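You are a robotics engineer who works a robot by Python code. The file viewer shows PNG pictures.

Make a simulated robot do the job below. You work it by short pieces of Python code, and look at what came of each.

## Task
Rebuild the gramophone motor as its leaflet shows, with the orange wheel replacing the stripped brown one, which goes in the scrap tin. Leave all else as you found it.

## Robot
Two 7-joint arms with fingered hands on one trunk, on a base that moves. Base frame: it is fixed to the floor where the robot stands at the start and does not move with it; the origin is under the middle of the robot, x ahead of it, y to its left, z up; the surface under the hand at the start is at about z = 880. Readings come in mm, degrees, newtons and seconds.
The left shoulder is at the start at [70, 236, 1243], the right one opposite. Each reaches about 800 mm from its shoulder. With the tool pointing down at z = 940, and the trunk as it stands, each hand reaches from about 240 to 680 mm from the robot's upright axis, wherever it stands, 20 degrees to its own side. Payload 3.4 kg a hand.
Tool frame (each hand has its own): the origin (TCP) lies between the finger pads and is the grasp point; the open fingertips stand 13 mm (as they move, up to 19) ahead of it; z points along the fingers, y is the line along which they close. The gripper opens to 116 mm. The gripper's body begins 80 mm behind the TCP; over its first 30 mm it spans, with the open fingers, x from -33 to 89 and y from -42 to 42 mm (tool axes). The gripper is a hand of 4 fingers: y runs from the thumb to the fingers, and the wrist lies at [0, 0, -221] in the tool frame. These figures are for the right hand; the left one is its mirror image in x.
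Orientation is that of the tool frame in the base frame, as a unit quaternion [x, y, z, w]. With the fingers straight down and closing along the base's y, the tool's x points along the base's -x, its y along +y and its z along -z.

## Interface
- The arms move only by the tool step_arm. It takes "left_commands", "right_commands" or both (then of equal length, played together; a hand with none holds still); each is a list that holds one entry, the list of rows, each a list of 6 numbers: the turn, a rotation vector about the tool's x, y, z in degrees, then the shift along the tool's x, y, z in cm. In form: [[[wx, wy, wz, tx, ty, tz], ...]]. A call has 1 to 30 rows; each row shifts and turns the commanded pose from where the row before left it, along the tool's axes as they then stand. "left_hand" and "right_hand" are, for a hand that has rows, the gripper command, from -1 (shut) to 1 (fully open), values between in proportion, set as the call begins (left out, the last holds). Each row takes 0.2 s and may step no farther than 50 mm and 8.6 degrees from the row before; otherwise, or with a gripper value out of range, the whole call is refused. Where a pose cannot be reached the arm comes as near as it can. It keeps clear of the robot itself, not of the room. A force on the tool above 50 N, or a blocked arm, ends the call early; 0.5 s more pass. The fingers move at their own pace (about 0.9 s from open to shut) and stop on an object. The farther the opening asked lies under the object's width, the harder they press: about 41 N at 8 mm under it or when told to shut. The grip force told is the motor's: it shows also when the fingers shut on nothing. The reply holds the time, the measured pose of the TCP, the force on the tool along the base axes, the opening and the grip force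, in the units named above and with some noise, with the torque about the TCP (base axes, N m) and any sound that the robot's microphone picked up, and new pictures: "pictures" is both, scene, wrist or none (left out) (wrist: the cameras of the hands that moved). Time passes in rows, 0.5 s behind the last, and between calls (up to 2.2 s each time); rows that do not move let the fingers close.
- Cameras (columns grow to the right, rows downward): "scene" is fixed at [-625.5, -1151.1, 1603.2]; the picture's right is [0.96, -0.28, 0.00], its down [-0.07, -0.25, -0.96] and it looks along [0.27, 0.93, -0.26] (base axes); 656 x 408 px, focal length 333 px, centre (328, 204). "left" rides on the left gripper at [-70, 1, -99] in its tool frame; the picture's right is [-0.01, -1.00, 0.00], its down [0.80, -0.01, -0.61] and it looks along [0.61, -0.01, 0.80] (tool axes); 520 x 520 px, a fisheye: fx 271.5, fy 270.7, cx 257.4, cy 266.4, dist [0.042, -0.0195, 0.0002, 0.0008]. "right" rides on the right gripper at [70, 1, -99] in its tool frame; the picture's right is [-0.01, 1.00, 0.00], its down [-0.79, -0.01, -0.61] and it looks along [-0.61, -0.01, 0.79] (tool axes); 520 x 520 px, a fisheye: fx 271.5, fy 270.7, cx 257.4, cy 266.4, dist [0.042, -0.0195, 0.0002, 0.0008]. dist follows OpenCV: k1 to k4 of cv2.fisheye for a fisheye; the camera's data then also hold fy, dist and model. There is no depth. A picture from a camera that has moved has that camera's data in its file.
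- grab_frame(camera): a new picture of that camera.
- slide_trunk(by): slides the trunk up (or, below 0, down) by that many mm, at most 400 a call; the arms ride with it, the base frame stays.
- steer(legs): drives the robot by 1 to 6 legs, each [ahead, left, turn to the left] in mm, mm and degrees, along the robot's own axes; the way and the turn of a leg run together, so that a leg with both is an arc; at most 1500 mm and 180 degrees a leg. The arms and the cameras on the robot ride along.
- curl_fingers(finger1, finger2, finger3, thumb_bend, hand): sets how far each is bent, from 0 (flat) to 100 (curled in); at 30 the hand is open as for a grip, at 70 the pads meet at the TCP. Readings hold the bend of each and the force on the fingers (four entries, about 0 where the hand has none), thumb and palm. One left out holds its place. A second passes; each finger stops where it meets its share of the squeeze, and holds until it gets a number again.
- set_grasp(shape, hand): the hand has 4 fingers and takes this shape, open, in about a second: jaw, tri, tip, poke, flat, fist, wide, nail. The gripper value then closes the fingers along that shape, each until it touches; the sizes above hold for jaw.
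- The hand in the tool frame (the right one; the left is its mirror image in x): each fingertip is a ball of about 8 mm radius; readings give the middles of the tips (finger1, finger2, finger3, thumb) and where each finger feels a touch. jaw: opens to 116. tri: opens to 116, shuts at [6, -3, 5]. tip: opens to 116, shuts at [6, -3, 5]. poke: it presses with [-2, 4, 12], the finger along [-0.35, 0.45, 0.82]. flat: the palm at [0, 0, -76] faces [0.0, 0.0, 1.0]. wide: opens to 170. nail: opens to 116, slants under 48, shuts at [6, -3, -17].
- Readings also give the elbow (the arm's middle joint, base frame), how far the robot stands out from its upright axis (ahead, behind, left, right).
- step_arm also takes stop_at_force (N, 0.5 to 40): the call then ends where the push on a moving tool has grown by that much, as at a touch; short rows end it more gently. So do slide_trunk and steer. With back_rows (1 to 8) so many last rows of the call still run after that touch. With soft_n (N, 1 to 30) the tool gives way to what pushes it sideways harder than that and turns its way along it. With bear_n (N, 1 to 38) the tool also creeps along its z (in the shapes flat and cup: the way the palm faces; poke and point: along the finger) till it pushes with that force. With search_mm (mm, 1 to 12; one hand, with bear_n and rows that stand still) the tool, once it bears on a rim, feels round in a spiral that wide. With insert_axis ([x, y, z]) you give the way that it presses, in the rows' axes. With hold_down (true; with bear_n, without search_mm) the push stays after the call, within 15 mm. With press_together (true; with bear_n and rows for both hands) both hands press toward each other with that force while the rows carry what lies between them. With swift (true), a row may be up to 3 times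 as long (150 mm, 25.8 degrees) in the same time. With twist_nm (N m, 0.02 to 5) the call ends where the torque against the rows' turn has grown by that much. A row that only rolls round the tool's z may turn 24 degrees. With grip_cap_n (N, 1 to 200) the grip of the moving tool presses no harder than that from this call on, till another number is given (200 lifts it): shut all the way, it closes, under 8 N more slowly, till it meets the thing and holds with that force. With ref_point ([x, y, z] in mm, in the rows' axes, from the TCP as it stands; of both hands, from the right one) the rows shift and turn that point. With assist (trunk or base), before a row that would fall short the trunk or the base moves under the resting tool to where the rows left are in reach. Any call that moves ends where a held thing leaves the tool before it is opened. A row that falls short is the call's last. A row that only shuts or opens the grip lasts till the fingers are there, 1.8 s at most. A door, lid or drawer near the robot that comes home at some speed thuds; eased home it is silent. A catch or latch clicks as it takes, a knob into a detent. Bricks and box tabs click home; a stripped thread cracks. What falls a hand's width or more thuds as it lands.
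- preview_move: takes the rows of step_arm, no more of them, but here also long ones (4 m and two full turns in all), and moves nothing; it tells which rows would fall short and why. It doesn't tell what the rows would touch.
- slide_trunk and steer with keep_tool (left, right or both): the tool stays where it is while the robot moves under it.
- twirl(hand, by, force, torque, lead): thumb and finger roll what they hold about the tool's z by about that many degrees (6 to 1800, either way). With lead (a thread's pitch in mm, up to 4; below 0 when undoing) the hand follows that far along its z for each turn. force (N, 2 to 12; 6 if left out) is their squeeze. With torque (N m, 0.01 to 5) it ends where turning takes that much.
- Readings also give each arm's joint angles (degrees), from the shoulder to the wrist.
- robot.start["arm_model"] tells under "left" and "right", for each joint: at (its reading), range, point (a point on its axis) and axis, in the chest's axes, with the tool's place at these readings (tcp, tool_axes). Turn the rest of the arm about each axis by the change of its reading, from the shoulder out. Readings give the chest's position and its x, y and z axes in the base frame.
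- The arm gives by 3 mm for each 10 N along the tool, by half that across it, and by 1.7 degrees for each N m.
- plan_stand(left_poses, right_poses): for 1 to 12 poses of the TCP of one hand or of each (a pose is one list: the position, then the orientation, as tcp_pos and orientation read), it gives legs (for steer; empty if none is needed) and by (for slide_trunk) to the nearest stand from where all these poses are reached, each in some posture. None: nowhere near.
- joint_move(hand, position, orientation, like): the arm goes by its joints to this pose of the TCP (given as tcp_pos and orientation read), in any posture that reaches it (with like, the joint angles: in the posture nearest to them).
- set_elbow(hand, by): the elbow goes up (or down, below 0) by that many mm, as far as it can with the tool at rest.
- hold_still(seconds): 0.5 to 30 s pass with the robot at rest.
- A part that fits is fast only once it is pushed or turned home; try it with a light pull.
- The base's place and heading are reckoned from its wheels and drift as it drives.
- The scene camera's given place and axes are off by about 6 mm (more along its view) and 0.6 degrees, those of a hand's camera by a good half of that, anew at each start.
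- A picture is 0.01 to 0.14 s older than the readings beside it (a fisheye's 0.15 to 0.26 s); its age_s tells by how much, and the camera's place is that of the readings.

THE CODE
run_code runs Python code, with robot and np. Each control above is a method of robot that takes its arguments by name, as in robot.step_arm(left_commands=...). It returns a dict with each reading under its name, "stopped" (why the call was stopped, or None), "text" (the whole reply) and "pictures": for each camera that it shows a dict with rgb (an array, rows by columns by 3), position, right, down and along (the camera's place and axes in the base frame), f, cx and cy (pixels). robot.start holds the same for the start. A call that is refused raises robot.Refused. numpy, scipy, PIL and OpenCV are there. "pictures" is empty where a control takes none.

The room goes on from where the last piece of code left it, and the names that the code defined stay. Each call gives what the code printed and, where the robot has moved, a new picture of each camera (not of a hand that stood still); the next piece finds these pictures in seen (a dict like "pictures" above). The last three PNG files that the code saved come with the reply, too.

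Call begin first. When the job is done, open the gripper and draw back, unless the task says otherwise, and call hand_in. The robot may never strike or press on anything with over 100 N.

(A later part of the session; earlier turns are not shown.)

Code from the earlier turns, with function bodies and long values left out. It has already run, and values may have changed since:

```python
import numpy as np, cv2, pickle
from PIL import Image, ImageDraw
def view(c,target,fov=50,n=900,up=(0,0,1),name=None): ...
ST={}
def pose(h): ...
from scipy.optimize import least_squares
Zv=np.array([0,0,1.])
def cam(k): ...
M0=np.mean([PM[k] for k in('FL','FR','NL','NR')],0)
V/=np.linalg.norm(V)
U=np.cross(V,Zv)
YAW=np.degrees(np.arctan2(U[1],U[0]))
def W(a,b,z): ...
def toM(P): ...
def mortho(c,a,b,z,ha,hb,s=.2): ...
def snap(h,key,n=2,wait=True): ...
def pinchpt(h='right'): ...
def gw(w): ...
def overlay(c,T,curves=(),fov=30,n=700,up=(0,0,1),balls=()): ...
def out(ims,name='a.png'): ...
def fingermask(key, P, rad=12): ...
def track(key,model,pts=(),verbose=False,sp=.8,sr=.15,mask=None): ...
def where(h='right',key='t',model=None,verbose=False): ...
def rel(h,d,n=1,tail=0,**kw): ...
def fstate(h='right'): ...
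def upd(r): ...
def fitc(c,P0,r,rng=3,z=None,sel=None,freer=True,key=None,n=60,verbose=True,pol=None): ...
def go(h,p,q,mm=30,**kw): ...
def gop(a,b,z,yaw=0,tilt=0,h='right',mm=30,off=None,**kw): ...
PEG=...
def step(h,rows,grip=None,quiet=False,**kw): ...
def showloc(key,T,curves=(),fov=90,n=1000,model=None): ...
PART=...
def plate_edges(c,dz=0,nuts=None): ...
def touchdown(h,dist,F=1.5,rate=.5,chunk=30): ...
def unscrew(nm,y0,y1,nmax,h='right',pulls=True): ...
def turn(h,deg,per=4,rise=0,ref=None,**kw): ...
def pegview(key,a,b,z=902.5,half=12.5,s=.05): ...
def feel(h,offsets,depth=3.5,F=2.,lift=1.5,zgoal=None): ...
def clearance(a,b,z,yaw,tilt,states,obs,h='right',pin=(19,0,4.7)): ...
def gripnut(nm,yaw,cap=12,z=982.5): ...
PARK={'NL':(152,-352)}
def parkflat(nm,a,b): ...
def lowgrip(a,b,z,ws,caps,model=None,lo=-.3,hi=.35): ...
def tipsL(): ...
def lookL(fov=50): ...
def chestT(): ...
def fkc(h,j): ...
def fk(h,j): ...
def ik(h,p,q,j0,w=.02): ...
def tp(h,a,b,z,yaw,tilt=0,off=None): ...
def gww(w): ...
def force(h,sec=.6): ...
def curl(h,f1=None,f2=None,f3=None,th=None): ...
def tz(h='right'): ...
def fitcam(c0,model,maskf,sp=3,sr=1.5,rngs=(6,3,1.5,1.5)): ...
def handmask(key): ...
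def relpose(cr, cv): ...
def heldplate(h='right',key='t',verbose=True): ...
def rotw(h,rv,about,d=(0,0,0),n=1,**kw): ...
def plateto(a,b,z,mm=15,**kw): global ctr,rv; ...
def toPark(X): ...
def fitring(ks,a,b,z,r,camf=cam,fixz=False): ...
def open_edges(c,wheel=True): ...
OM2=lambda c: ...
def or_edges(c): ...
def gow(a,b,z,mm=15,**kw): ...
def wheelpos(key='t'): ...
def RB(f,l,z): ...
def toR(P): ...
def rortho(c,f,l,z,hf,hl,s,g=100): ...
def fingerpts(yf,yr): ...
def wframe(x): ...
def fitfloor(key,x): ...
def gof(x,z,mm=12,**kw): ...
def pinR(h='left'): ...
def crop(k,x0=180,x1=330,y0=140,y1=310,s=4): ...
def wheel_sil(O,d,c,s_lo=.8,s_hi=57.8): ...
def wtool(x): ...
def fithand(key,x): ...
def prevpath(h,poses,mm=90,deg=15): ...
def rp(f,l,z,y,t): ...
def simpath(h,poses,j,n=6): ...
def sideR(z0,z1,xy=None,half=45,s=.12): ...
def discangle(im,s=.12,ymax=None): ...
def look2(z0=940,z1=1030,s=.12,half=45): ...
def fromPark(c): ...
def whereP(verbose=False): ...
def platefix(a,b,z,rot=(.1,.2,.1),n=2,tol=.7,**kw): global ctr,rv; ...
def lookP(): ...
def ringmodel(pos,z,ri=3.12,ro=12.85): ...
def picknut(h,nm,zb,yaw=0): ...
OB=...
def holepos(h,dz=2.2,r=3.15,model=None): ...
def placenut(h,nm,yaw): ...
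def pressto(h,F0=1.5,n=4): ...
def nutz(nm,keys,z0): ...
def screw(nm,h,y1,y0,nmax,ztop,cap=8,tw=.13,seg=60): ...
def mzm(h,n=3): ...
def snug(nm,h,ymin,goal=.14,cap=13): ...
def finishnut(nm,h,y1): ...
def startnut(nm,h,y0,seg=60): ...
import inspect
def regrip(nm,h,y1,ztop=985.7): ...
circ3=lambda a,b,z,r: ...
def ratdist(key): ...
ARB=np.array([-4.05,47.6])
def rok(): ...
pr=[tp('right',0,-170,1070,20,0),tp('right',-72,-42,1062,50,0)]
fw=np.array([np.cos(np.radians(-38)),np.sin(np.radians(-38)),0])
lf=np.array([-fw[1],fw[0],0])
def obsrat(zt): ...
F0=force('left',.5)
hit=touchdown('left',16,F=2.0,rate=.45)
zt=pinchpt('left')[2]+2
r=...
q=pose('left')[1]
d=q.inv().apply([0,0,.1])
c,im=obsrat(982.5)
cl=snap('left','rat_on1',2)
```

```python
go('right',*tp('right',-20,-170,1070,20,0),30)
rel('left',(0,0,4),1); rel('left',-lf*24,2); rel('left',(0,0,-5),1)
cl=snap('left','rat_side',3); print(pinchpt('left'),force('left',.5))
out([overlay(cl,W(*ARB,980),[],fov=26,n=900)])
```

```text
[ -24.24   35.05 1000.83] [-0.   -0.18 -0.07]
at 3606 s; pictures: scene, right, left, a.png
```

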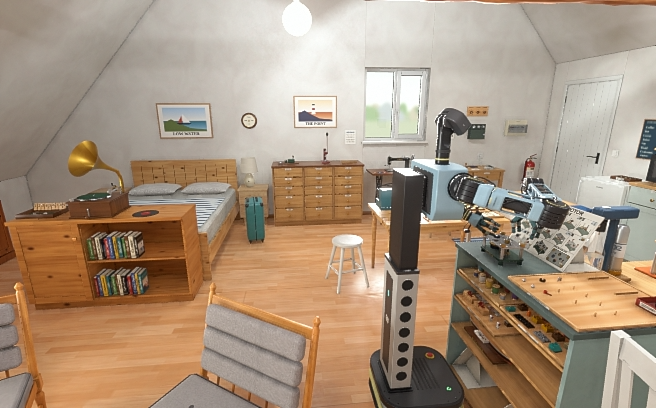

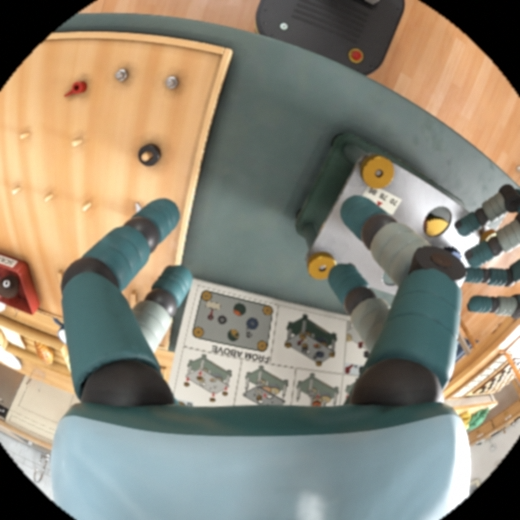

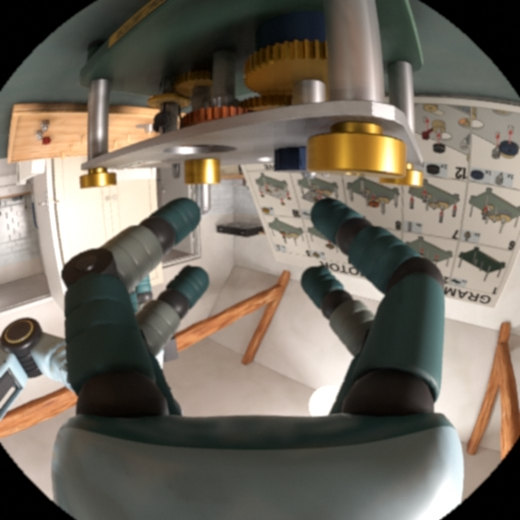

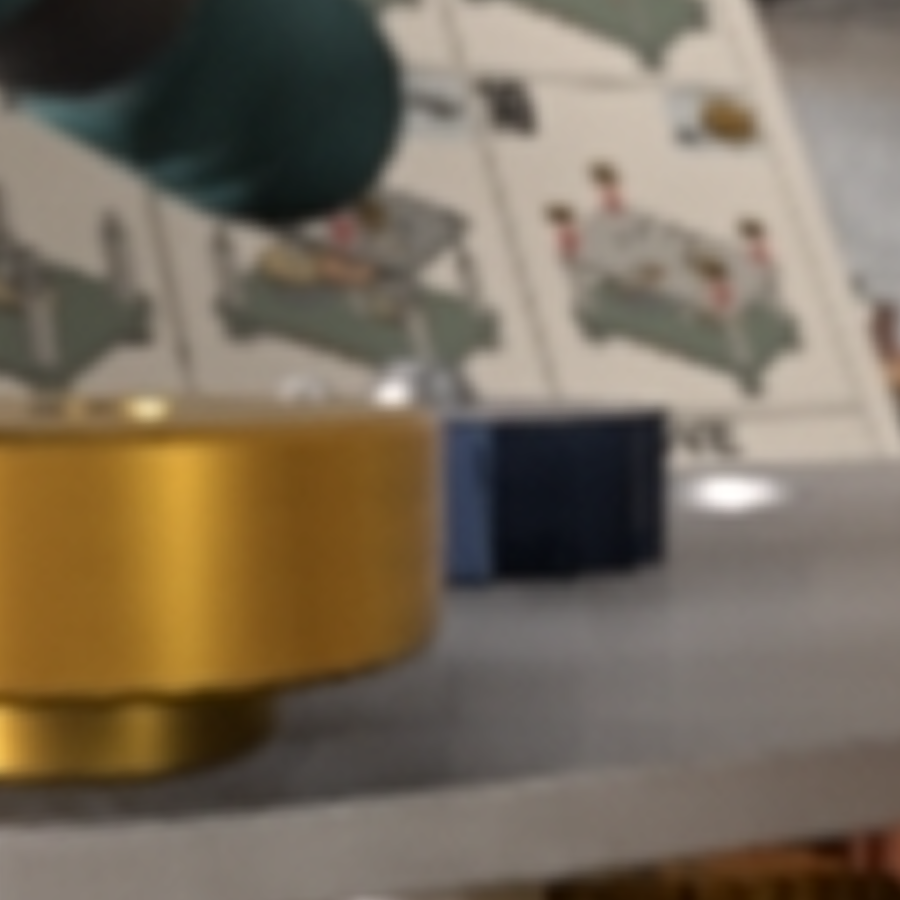

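```python
rel('left',(0,0,5),1); step('left',[[0]*6]*2,grip=gw(6),quiet=True,grip_cap_n=6)
rel('left',lf*24+fw*6.5,2); print(pinchpt('left')); fstate('left')
go('right',*pr[1],20)
cl=snap('left','t',2); c,_=obsrat(1000)
im1=overlay(c,W(*ARB,995),[circ3(*ARB,982.7,16.25),np.array([W(*(ARB+s*11*lf[:2]),z) for s in(-1,1) for z in np.arange(983,1008,1.)])],fov=20,n=700)
v=view(cl,W(*ARB,995),26,700); im=Image.fromarray(v['rgb']); D=ImageDraw.Draw(im)
for x in range(0,700,50): D.line([x,340,x,360],fill=(255,0,0)); D.text((x,362),str(x),fill=(255,0,0))
out([im1,np.array(im)])
```

```text
[  -4.28   48.04 1005.76]
  w 7.2 g 0.1 ff [0.0, 0.0, 0.0, 0.1, 0.0, 0.1] tips [[-18.7, 11.2, 6.1], [18.5, 11.4, 5.1], [19.0, -10.7, 4.9], [-19.3, -11.4, 4.1]] {}
at 3613 s; pictures: scene, right, left, a.png
```

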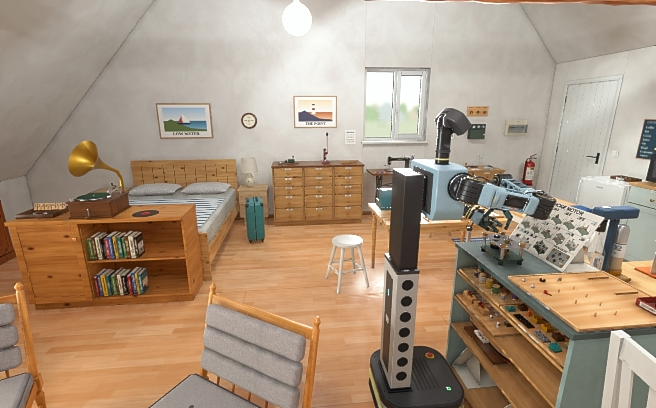

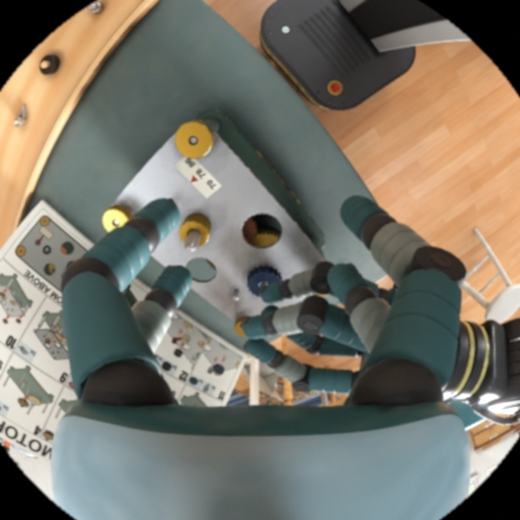

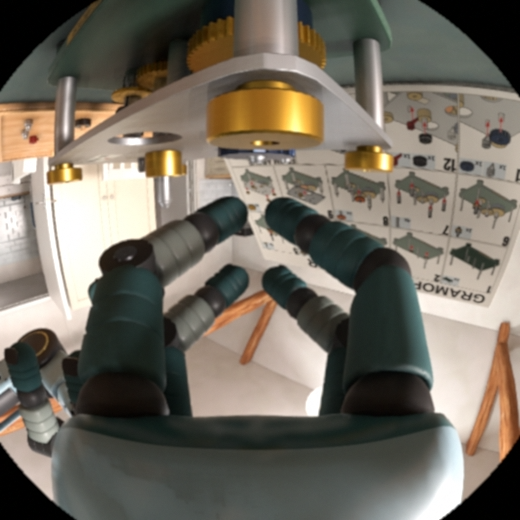

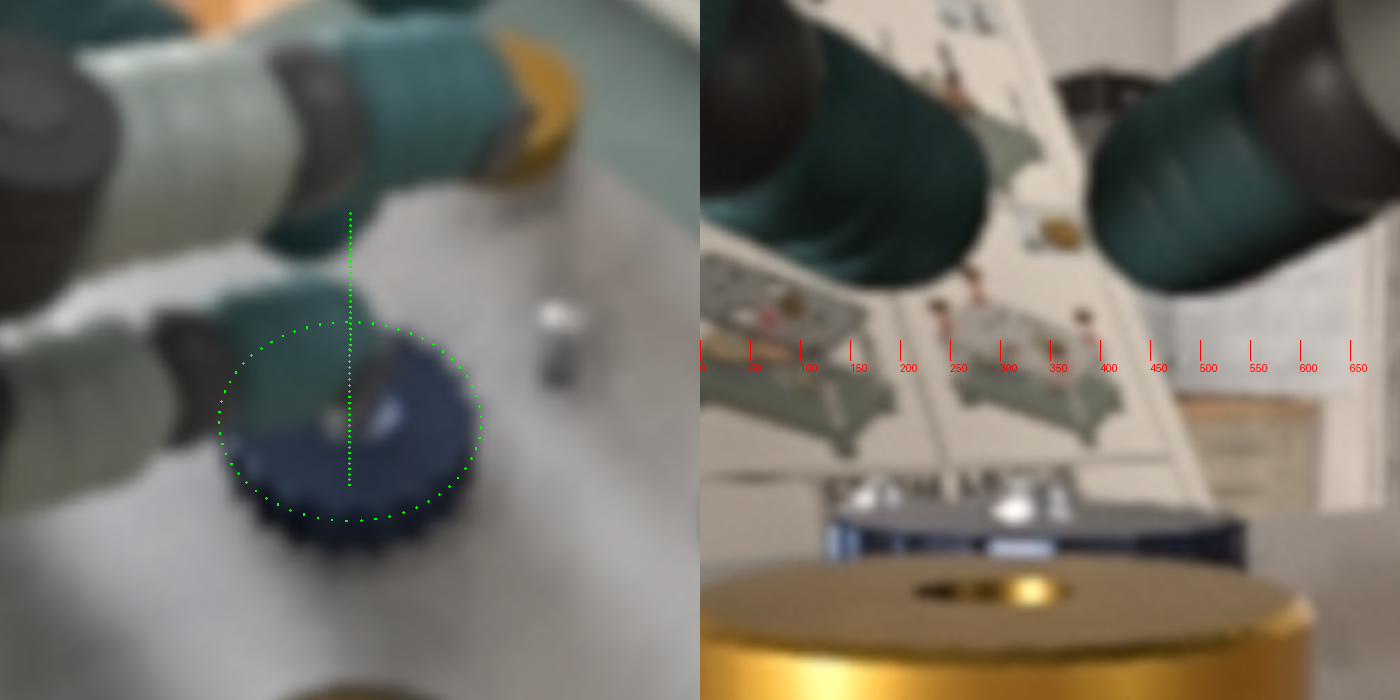

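```python
def sounds(r): return [l for l in r['text'].split('\n') if any(w in l.lower() for w in('sound','heard','click','thud','crack'))]
rel('left',fw*3+[0,0,-10],2)
hit=touchdown('left',9,F=2,rate=.4); print(hit,pinchpt('left'),force('left',.5),ST['left_finger forces'],ST['left_touch'])
for i in range(10):
    r=rel('left',(0,0,-.6),stop_at_force=8); F=force('left',.5); ff=ST['left_finger forces']; print(i,pinchpt('left'),F,ff[0],ff[4],sounds(r))
    if F[2]>15 or np.hypot(F[0],F[1])>7: break
c,im=obsrat(982.7); out([np.clip(im.astype(float)*1.6,0,255).astype(np.uint8)])
```

```text
STOP: stopped in row 17 (left hand): the force on the tool changed by as much as was asked; the commanded pose now l
True [ -2.07  47.39 989.77] [0.37 0.06 0.13] [0.7, 0.0, 0.0, 0.1, 0.0, 0.1] [[-24.0, 12.3, 12.0], None, None, None]
0 [ -2.19  47.36 989.4 ] [-0.06 -0.11  0.93] 0.3 0.4 []
1 [ -2.76  46.15 989.25] [1.11 0.65 2.39] 2.0 0.1 []
2 [ -2.34  46.51 989.2 ] [0.07 1.   2.79] 2.6 0.3 []
3 [ -2.35  48.55 990.1 ] [-0.15  0.96  5.98] 5.9 0.1 []
4 [ -2.11  48.51 990.01] [0.49 1.56 6.2 ] 5.8 0.1 []
5 [ -3.17  48.15 989.62] [1.08 1.65 8.21] 7.9 0.6 []
6 [ -1.66  47.35 990.2 ] [ 0.43  2.07 12.44] 9.4 3.2 []
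7 [ -2.23  47.32 990.17] [ 1.56  1.7  11.3 ] 9.9 1.3 []
8 [ -3.14  48.67 989.85] [ 1.47  0.97 16.54] 11.8 4.8 []
at 3628 s; pictures: scene, left, a.png
```

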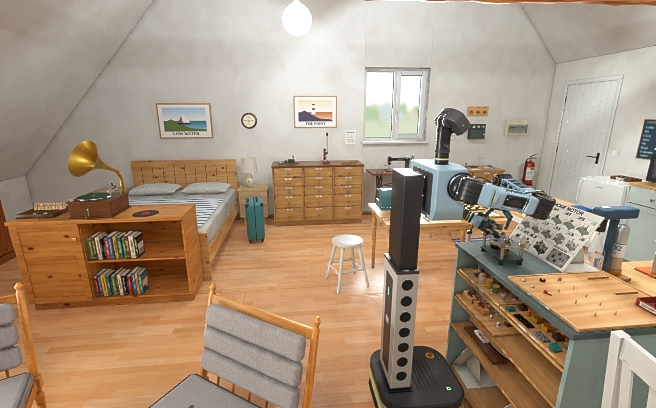

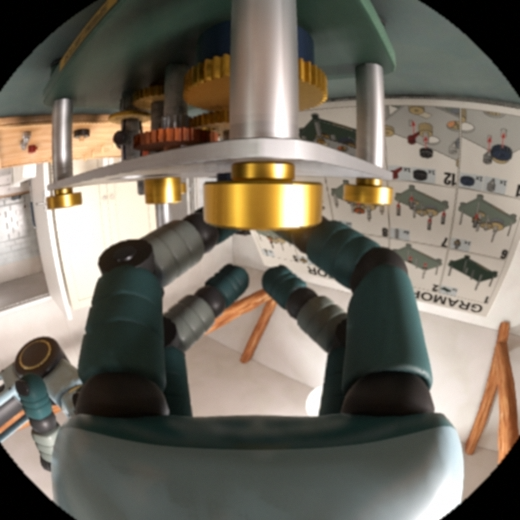

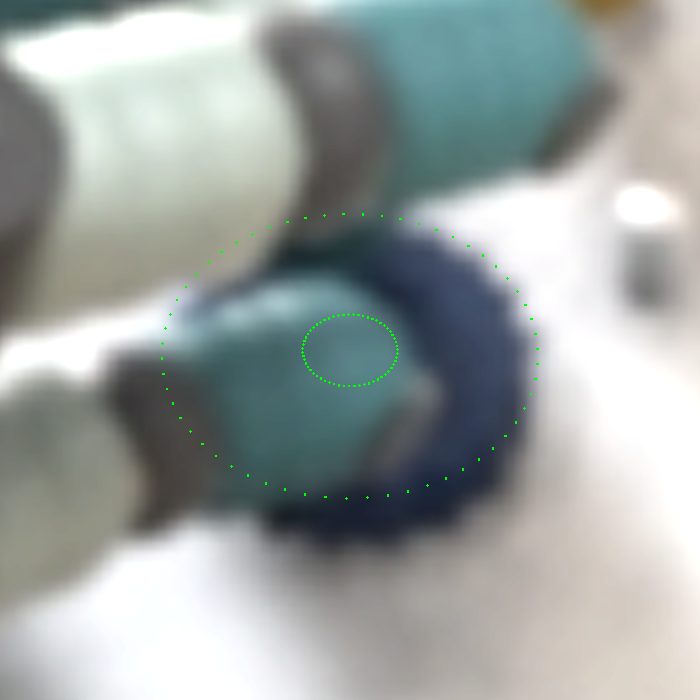

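```python
rel('left',(0,0,9),2); step('left',[[0]*6]*2,grip=gw(44),quiet=True,grip_cap_n=6)
rel('left',(0,0,-8),2)
hit=touchdown('left',10,F=1.5,rate=.4); print(hit,pinchpt('left'),force('left',.5))
rel('left',(0,0,.5)); 
step('left',[[0]*6]*2,grip=gw(28),quiet=True,grip_cap_n=9); print(ST['left_contact_force']); 
step('left',[[0]*6]*2,grip=gw(21),quiet=True,grip_cap_n=9); fstate('left'); print(force('left',.5))
```

```text
False [ -5.44  47.75 977.88] [-1.47  1.33 12.62]
[-6.5, 6.8, 4.2]
  w 19.4 g 1.8 ff [0.3, 0.0, 0.1, 0.0, 0.3, 0.1] tips [[-18.8, 13.1, 3.3], [18.4, 12.0, 2.6], [18.5, -11.8, 1.9], [-18.1, -15.7, 2.6]] {}
[-7.34  8.71  8.49]
at 3640 s; pictures: scene, left
```

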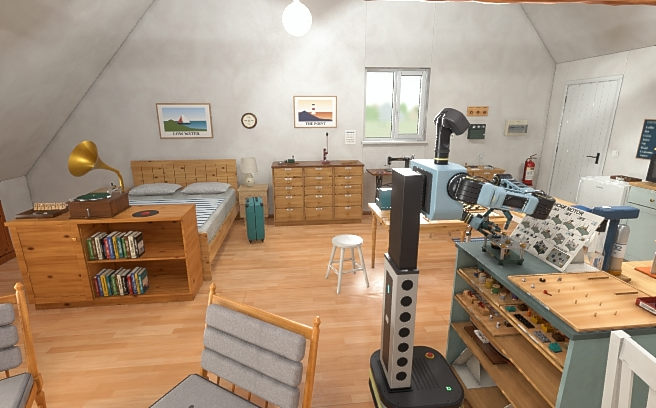

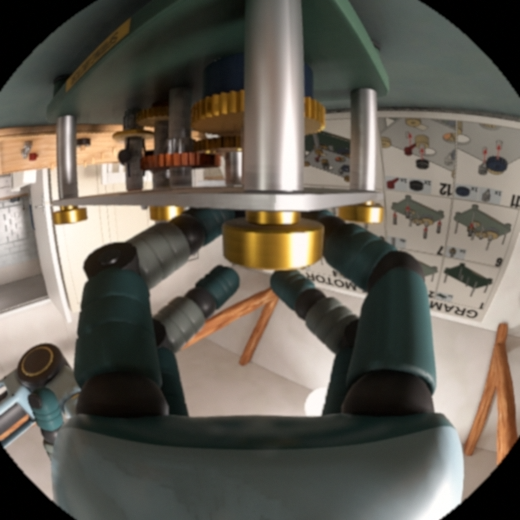

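```python
r=upd(robot.hold_still(seconds=1)); Fw=np.array(ST['left_contact_force']); Mw=np.array(ST['left_moment']); p,q=pose('left')
print(Fw,Mw,ST['right_contact_force'],ST['left_finger forces'],pinchpt('left'),ST['left_joint angles'])
r0=np.cross(Fw,Mw)/Fw.dot(Fw)*1000; u=Fw/np.linalg.norm(Fw)
for s in(-90,-60,-30,0,30,60): print(s,'motor',toM(p+r0+s*u).round(),'tool',q.inv().apply(r0+s*u).round())
snap('right','obs',3); c=track('obs',plate_edges); im=overlay(c,W(-25,65,985),[],fov=45,n=900); out([im])
step('left',[[0]*6]*2,grip=gw(44),quiet=True,grip_cap_n=6); print(force('left',.5))
for i in range(4):
    rel('left',(0,0,2.5)); print(pinchpt('left'),force('left',.5),ST['left_moment'],ST['left_finger forces'])
```

```text
[-6.6 12.  13.7] [-0.09  0.07  0.19] [0.1, 0.0, 0.1] [0.2, 0.1, 0.0, 0.0, 0.4, 0.0] [ -6.34  49.83 979.34] [8.1, 63.6, -55.2, 128.5, -28.6, -21.7, -15.5]
-90 motor [ 39.   2. 936.] tool [-36.  11.  82.]
-60 motor [ 25.  18. 957.] tool [-23.   7.  55.]
-30 motor [ 12.  35. 978.] tool [-10.   2.  28.]
0 motor [  -2.   51. 1000.] tool [ 2. -3.  2.]
30 motor [ -16.   67. 1021.] tool [ 15.  -7. -25.]
60 motor [ -29.   83. 1042.] tool [ 28. -12. -52.]
[-0.62  0.72  4.27]
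[ -3.4   48.95 979.6 ] [-0.63  0.86  3.6 ] [-0.05, 0.04, 0.0] [0.0, 0.0, 0.1, 0.1, 0.0, 0.0]
[ -2.23  48.41 981.18] [-0.26 -0.05 -0.37] [0.01, 0.0, 0.0] [0.0, 0.0, 0.0, 0.0, 0.1, 0.1]
[ -4.54  47.17 982.8 ] [-0.53 -0.17  0.4 ] [-0.02, 0.0, -0.02] [0.1, 0.1, 0.0, 0.1, 0.0, 0.1]
[ -4.59  49.48 986.02] [0.13 0.16 0.13] [0.0, -0.03, 0.0] [0.1, 0.0, 0.0, 0.0, 0.0, 0.0]
at 3652 s; pictures: scene, left, a.png
```

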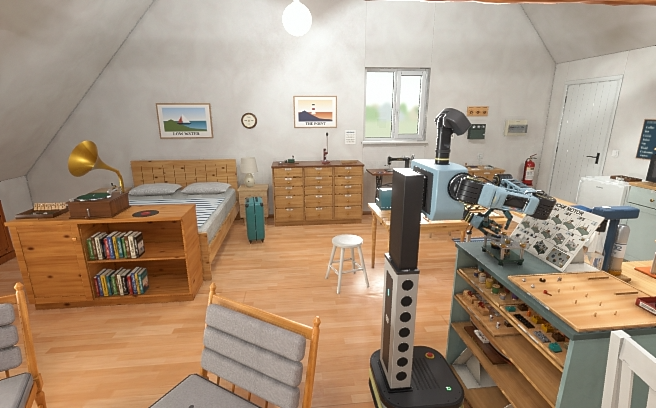

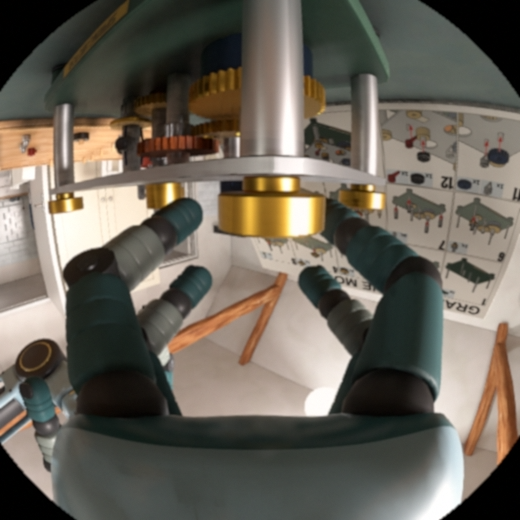

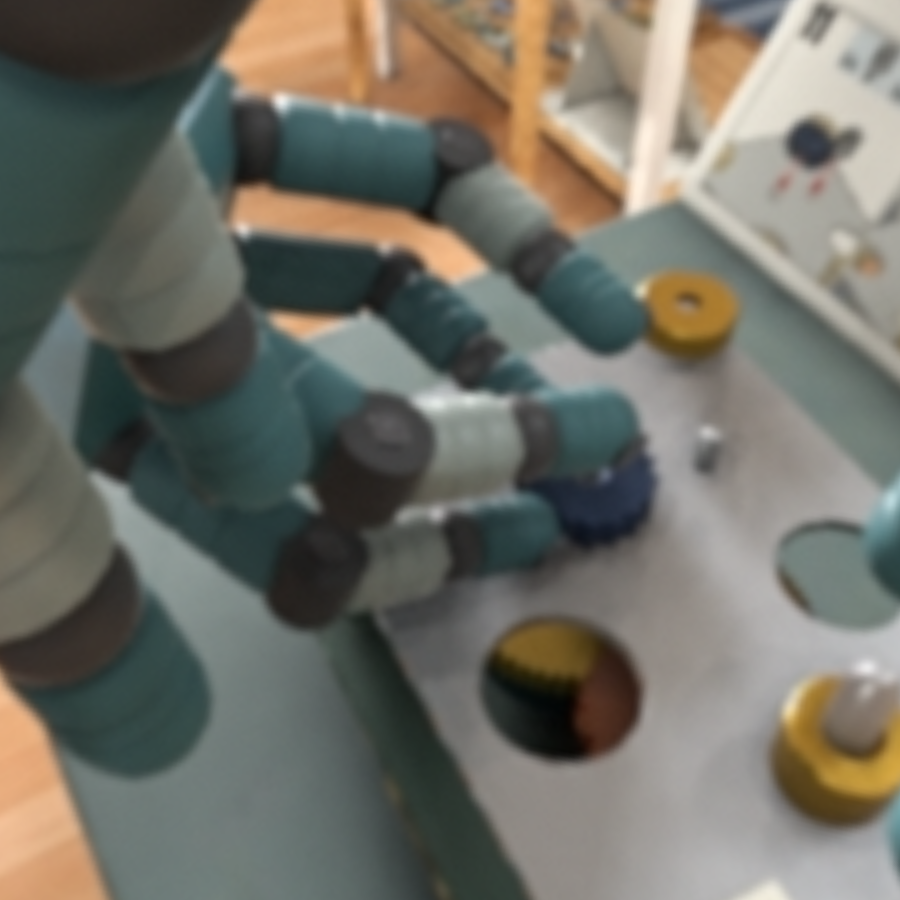

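```python
rel('left',(0,0,22),3)
for i in range(4):
    rel('right',(3*(-1)**i,2*(-1)**(i//2),0),1)
    P,q=where('right',key='obs',verbose=True); print(P-pinchpt('right'))
out([showloc('obs',W(0,0,975),fov=60,n=900)])
```

```text
track obs [ 0.18  0.18  0.21 -0.98  1.63 -0.37] n 90 inl 50 med 0.45
[-1.8   1.79 -0.39]
track obs [ 0.1   0.27  0.16 -1.71  0.75 -0.29] n 90 inl 34 med 0.68
[-2.45  0.57 -0.42]
track obs [ 0.24  0.22  0.27 -1.09  1.9  -0.41] n 97 inl 36 med 0.64
[-2.09  2.15 -0.43]
track obs [ 0.09  0.23  0.31 -0.96  1.8  -1.18] n 91 inl 48 med 0.46
[-1.93  1.82 -1.28]
at 3657 s; pictures: scene, left, a.png
```

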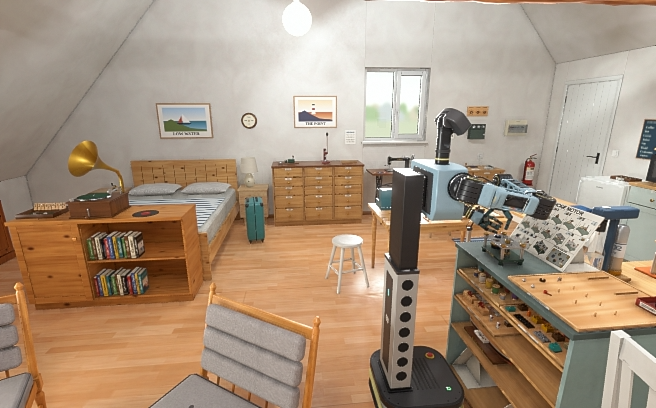

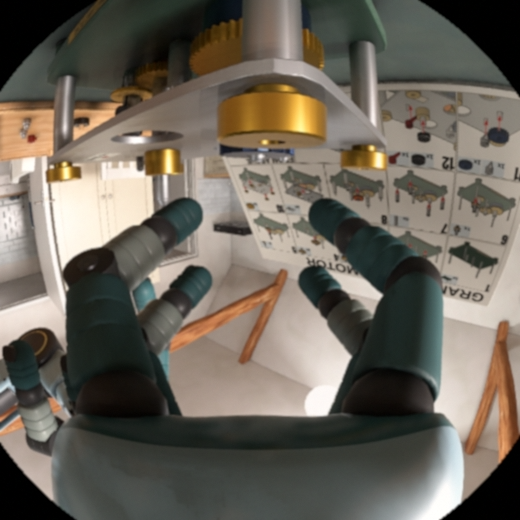

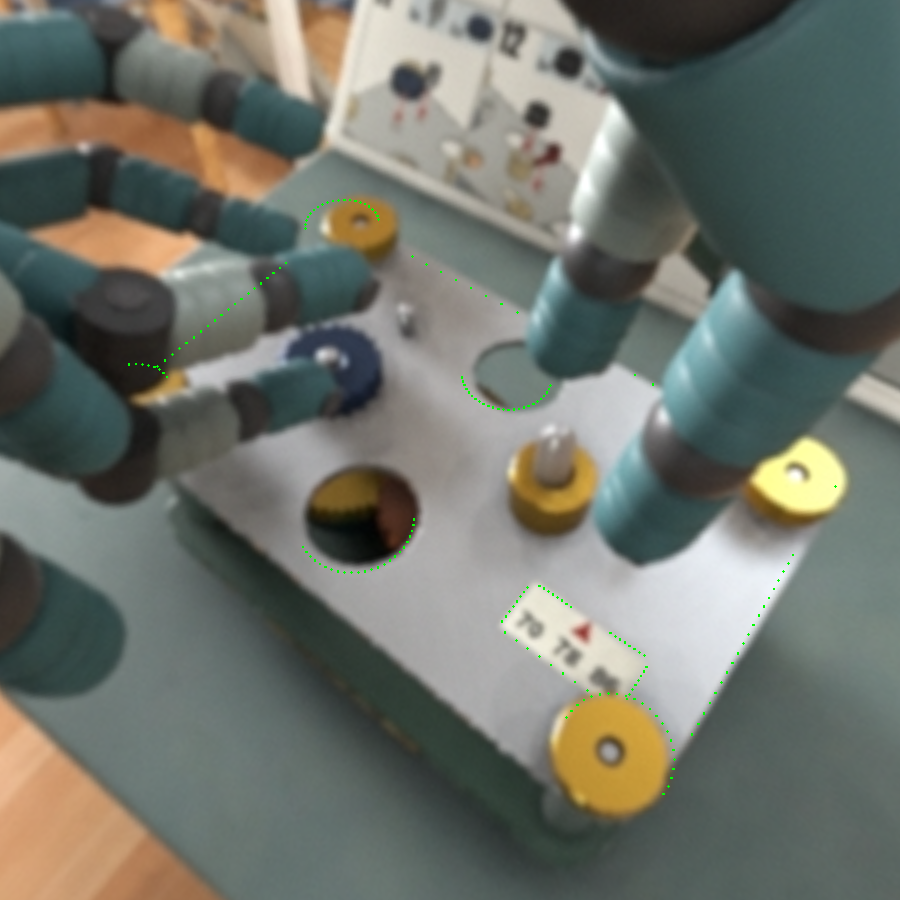

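```python
gop(-70,170,1015,-40,70,h='left',mm=20)
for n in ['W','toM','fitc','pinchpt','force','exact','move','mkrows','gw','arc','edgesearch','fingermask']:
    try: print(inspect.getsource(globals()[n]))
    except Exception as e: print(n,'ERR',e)
print(M0,YAW,U,V,PART,PEG,OB)
```

```text
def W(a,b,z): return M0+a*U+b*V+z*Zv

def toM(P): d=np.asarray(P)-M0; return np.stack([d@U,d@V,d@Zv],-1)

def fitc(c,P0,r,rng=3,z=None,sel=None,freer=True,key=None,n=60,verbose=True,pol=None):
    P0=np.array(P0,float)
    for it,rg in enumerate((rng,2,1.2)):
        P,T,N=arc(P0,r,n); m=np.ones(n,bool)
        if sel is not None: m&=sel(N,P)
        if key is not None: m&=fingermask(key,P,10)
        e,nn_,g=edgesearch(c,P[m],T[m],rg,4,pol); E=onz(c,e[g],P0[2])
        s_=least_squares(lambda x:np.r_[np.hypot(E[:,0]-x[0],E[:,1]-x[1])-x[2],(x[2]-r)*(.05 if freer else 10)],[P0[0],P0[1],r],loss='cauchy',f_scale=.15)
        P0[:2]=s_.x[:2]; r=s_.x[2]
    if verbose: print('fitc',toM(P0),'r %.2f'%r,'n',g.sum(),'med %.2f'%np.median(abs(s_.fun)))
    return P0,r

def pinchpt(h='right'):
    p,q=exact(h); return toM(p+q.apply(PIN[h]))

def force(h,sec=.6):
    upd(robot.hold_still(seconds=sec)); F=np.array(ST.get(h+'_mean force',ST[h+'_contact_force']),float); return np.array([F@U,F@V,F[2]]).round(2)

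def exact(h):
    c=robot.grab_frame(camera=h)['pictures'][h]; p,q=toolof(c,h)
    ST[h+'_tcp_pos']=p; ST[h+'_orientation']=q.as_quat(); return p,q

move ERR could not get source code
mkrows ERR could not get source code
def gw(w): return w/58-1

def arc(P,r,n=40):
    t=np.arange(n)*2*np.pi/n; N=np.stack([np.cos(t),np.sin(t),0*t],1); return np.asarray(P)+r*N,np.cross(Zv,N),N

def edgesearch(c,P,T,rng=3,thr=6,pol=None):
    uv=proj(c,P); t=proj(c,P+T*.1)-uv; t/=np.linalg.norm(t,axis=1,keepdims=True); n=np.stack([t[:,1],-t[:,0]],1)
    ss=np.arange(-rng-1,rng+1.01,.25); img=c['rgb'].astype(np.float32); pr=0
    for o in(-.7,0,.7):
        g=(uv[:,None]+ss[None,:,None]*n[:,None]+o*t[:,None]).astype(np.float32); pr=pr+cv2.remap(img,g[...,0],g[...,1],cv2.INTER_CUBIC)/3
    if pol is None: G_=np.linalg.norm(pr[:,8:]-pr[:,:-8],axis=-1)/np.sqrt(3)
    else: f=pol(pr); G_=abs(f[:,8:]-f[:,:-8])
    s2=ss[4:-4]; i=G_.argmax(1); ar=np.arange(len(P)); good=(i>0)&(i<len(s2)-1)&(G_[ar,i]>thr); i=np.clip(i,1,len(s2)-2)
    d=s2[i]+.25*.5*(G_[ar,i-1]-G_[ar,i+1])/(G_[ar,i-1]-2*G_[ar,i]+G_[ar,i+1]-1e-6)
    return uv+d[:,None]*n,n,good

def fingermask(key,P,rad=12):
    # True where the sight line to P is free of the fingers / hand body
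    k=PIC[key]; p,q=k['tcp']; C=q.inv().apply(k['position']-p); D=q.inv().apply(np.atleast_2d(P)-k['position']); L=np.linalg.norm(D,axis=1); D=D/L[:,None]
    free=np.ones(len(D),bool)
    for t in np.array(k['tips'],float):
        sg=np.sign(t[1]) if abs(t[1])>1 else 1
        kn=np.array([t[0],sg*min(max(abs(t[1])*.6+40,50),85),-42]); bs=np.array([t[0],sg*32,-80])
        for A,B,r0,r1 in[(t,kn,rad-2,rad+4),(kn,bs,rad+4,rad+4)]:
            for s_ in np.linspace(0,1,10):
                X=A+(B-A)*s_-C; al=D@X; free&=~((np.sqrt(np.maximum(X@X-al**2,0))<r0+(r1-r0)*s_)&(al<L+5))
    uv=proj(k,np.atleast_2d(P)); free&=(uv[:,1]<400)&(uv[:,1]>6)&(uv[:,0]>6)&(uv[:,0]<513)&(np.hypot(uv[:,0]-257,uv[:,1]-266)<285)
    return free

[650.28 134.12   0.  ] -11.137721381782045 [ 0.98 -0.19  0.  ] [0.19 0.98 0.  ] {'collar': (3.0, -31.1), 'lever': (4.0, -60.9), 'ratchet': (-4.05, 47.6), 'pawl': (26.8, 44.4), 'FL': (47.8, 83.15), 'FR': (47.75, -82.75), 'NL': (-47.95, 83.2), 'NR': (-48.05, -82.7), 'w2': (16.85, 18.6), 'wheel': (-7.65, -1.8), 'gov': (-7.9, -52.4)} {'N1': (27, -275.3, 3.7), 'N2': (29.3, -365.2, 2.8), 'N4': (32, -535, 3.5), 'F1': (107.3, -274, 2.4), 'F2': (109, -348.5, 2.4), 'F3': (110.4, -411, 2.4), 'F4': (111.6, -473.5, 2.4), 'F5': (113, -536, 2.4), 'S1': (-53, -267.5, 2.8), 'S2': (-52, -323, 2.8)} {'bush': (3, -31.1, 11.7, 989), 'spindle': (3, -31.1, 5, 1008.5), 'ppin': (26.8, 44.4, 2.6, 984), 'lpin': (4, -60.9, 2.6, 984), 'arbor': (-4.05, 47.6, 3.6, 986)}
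at 3659 s; pictures: scene, left
```

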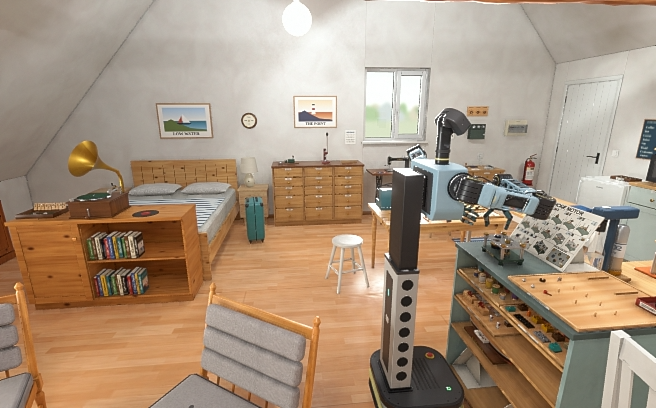

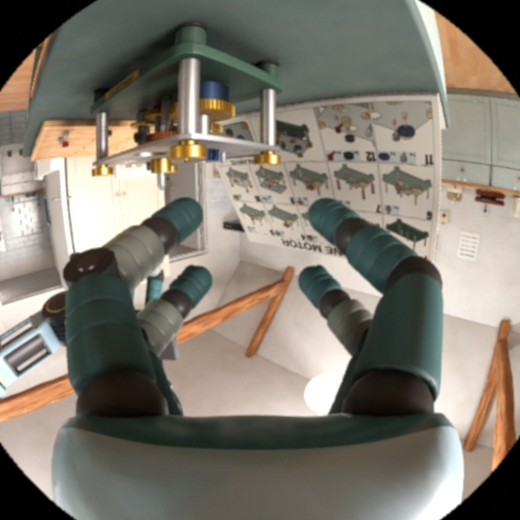

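```python
step('right',[[0]*6],grip=gw(100),quiet=True)
ks=[]
for i,(a,b,z,y) in enumerate([(-10,-10,1065,20),(20,0,1050,0),(35,-15,1045,10),(30,15,1048,0),(10,-25,1050,40),(25,5,1052,25)]):
    gop(a,b,z,y,0,h='right',mm=25); snap('right','mv%d'%i,2); ks.append('mv%d'%i)
ims=[]
for k in ('mv1','mv3'):
    im=Image.fromarray(mortho(cam(k),0,0,985.6,85,120,.25)); D=ImageDraw.Draw(im)
    for n in('NL','NR','FL','FR'):
        a,b=PART[n]; u=(120-b)/.25; v=(85-a)/.25; D.line([u-8,v,u+8,v],fill=(255,0,0)); D.line([u,v-8,u,v+8],fill=(255,0,0))
    ims.append(np.array(im))
Image.fromarray(np.vstack(ims)).save('a.png')
```

```text
at 3670 s; pictures: scene, right, a.png
```

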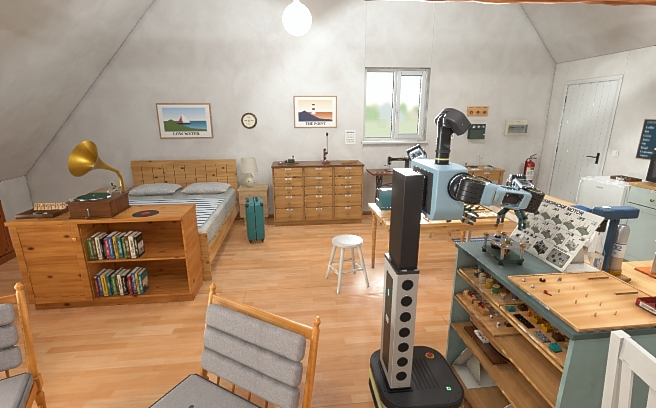

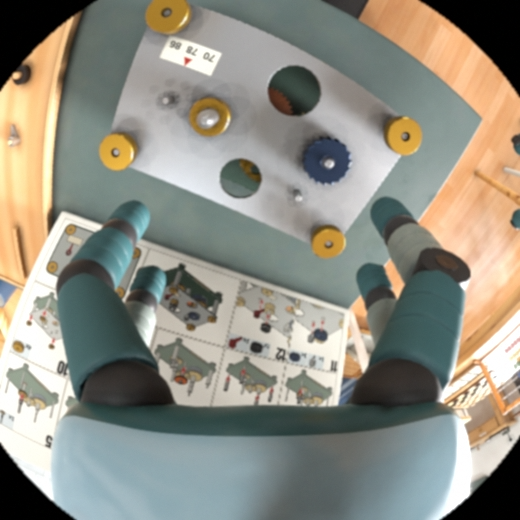

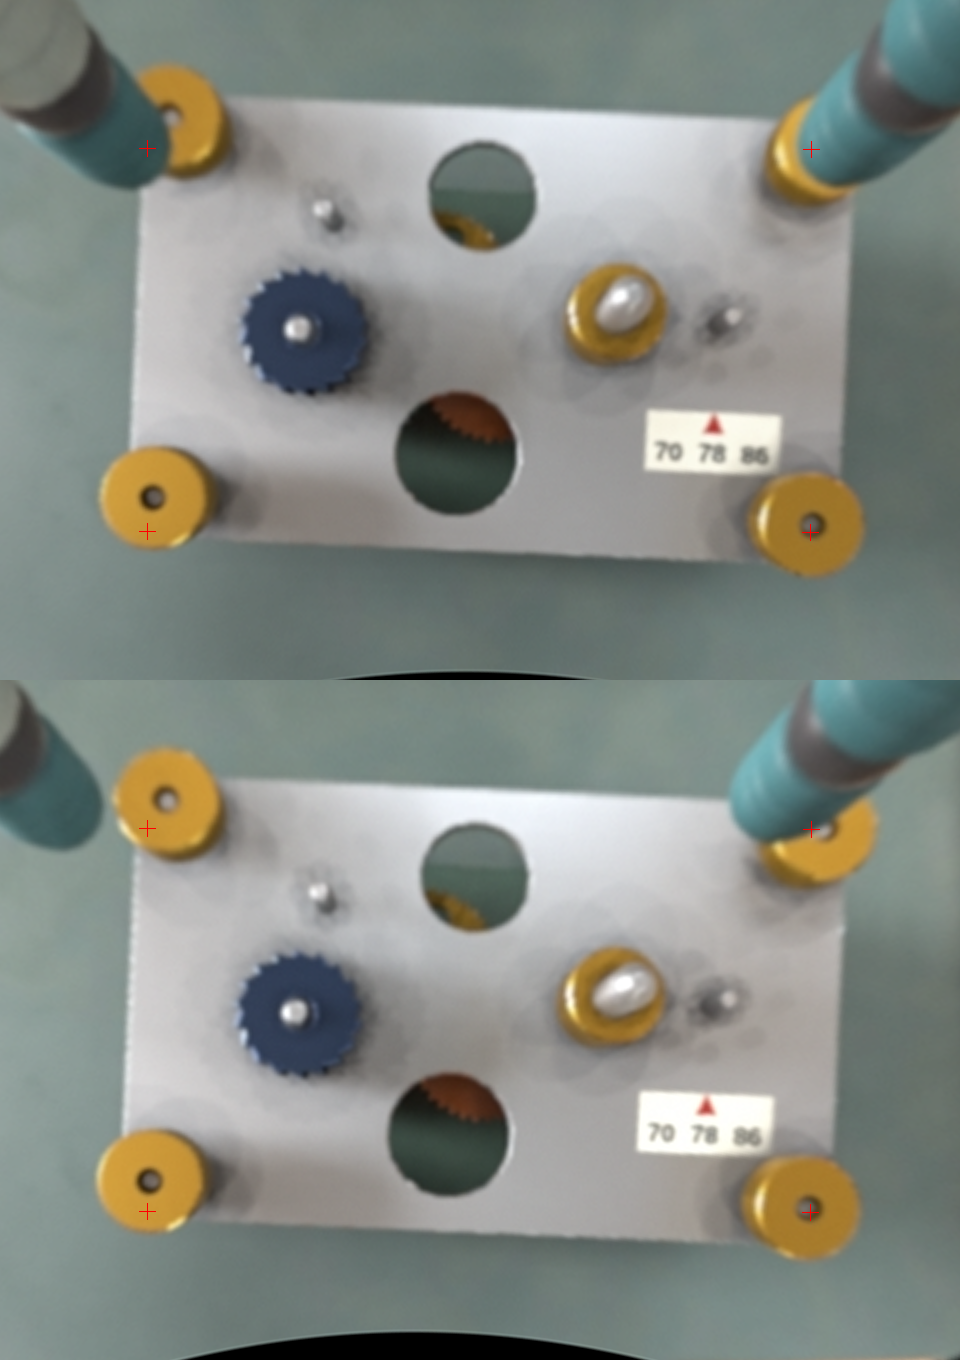

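```python
guess={'NL':(-39.8,82.3),'NR':(-47,-82.7),'FL':(55.6,77.8),'FR':(48.5,-86.7)}
A=[];B=[]
for k in ks:
    for n,g in guess.items():
        if not fingermask(k,W(*g,985.6),16)[0]: continue
        try: Ph,rh=fitc(cam(k),W(*g,985.6),3.15,rng=3,verbose=False)
        except Exception as e: continue
        if abs(rh-3.15)<.5: A.append(PART[n]);B.append(Ph[:2]); print(k,n,toM(Ph)[:2],round(rh,2))
A=np.array(A);B=np.array(B)
def rs(x):
    c,s=np.cos(np.radians(x[2])),np.sin(np.radians(x[2])); return (x[:2]+A@np.array([[c,s],[-s,c]])-B).ravel()
s_=least_squares(rs,[*M0[:2],YAW-2.4],loss='soft_l1',f_scale=.5); print(s_.x,np.std(s_.fun))
OLD=dict(M0=M0.copy(),YAW=YAW,U=U.copy(),V=V.copy(),PARK=dict(PARK),PEG=dict(PEG))
def Wo(a,b,z): return OLD['M0']+a*OLD['U']+b*OLD['V']+z*Zv
M0=np.array([s_.x[0],s_.x[1],0.]); YAW=float(s_.x[2]); U=np.array([np.cos(np.radians(YAW)),np.sin(np.radians(YAW)),0]); V=np.cross(Zv,U)
print(W.__globals__ is globals(),toM.__globals__ is globals(),gop.__globals__ is globals(),rel.__globals__ is globals(),mortho.__globals__ is globals(),plate_edges.__globals__ is globals())
PARK={k:tuple(toM(Wo(v[0],v[1],0))[:2]) for k,v in OLD['PARK'].items()}; PEG={k:(*toM(Wo(v[0],v[1],0))[:2],v[2]) for k,v in OLD['PEG'].items()}
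print(PARK['lever'],PEG['F1'],PEG['N1'])
for k in ks: track(k,plate_edges,verbose=True)
out([showloc('mv5',W(0,0,975),fov=75,n=900)])
```

```text
mv0 NL [-38.9   82.57] 3.43
mv0 NR [-46.15 -83.19] 3.32
mv1 NL [-39.33  81.86] 3.17
mv1 NR [-46.22 -83.02] 3.25
mv2 NL [-38.43  83.07] 3.24
mv2 NR [-45.57 -82.41] 3.29
mv3 NL [-40.17  82.66] 3.22
mv3 NR [-47.03 -82.15] 3.24
mv4 NR [-46.39 -83.68] 3.22
mv5 NL [-38.52  82.57] 3.33
mv5 NR [-45.73 -82.28] 3.25
[655.08 130.7  -13.61] 0.5407094466729425
True True True True True True
(np.float64(-22.82696730680351), np.float64(-371.36122451389366)) (np.float64(113.5477931511251), np.float64(-266.9253028130925), 2.4) (np.float64(33.37847079327038), np.float64(-271.6855289298202), 3.7)
track mv0 [ 0.01 -0.04  0.06 -0.15  0.3  -0.35] n 195 inl 183 med 0.14
track mv1 [-0.08 -0.03 -0.03  0.19  0.76  0.66] n 197 inl 189 med 0.13
track mv2 [-0.07  0.01  0.07 -0.73  0.07  0.07] n 227 inl 212 med 0.12
track mv3 [-0.12 -0.11 -0.05  0.59 -0.12  0.73] n 203 inl 190 med 0.13
track mv4 [ 0.12 -0.04  0.1   0.09  0.47 -0.5 ] n 229 inl 220 med 0.14
track mv5 [-0.07 -0.02  0.04 -0.54  0.16  0.73] n 209 inl 197 med 0.11
at 3670 s; pictures: a.png
```

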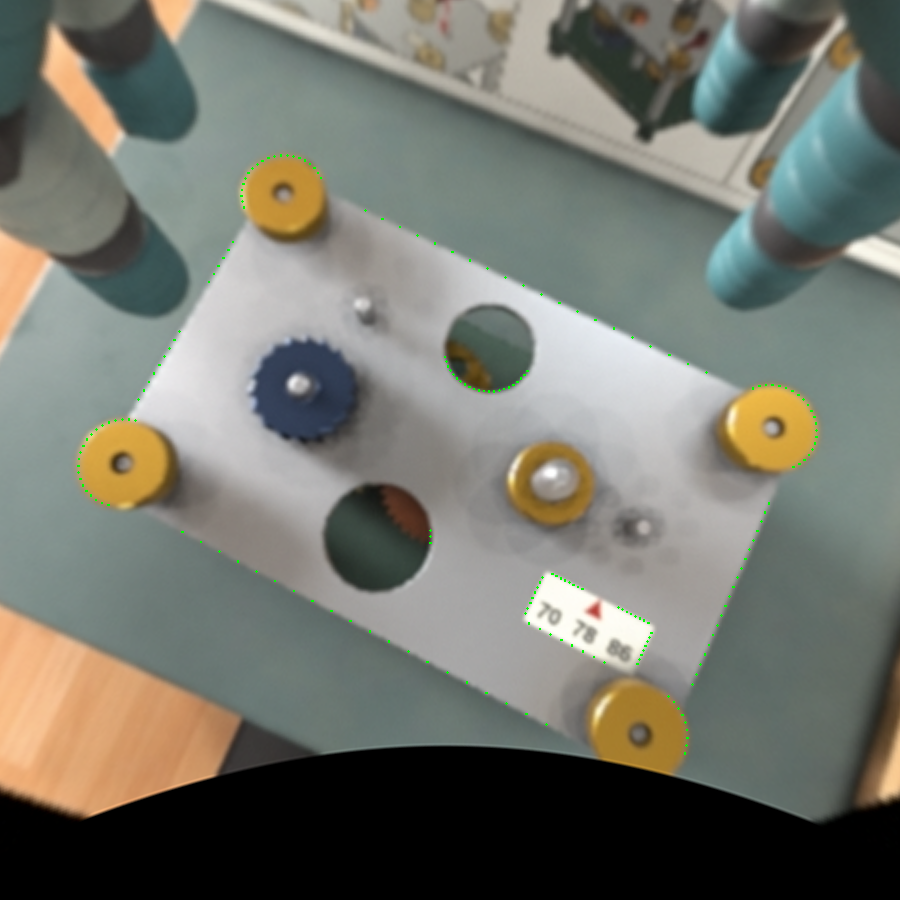

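```python
pr=[tp('right',0,-170,1070,20,0),tp('right',-72,-42,1062,50,0)]
step('right',[[0]*6],grip=gw(70),quiet=True); gop(-10,-60,1068,45,0,h='right',mm=25); go('right',*pr[1],20)
fw=np.array([np.cos(np.radians(-38)),np.sin(np.radians(-38)),0]); lf=np.array([-fw[1],fw[0],0])
gop(-40,80,1006,-38,70,h='left',mm=20); gop(*ARB,1005,-38,70,h='left',mm=12); print(pinchpt('left'))
cl=snap('left','t',2); c,_=obsrat(1000)
im1=overlay(c,W(*ARB,995),[circ3(*ARB,982.7,16.25),np.array([W(*(ARB+s*30*lf[:2]),z) for s in(-1,1) for z in np.arange(983,1008,1.)])],fov=24,n=700)
v=view(cl,W(*ARB,995),36,700); im=Image.fromarray(v['rgb']); D=ImageDraw.Draw(im)
for x in range(0,700,50): D.line([x,340,x,360],fill=(255,0,0)); D.text((x,362),str(x),fill=(255,0,0))
out([im1,np.array(im)])
```

```text
[  -3.47   48.4  1006.74]
at 3679 s; pictures: scene, right, left, a.png
```

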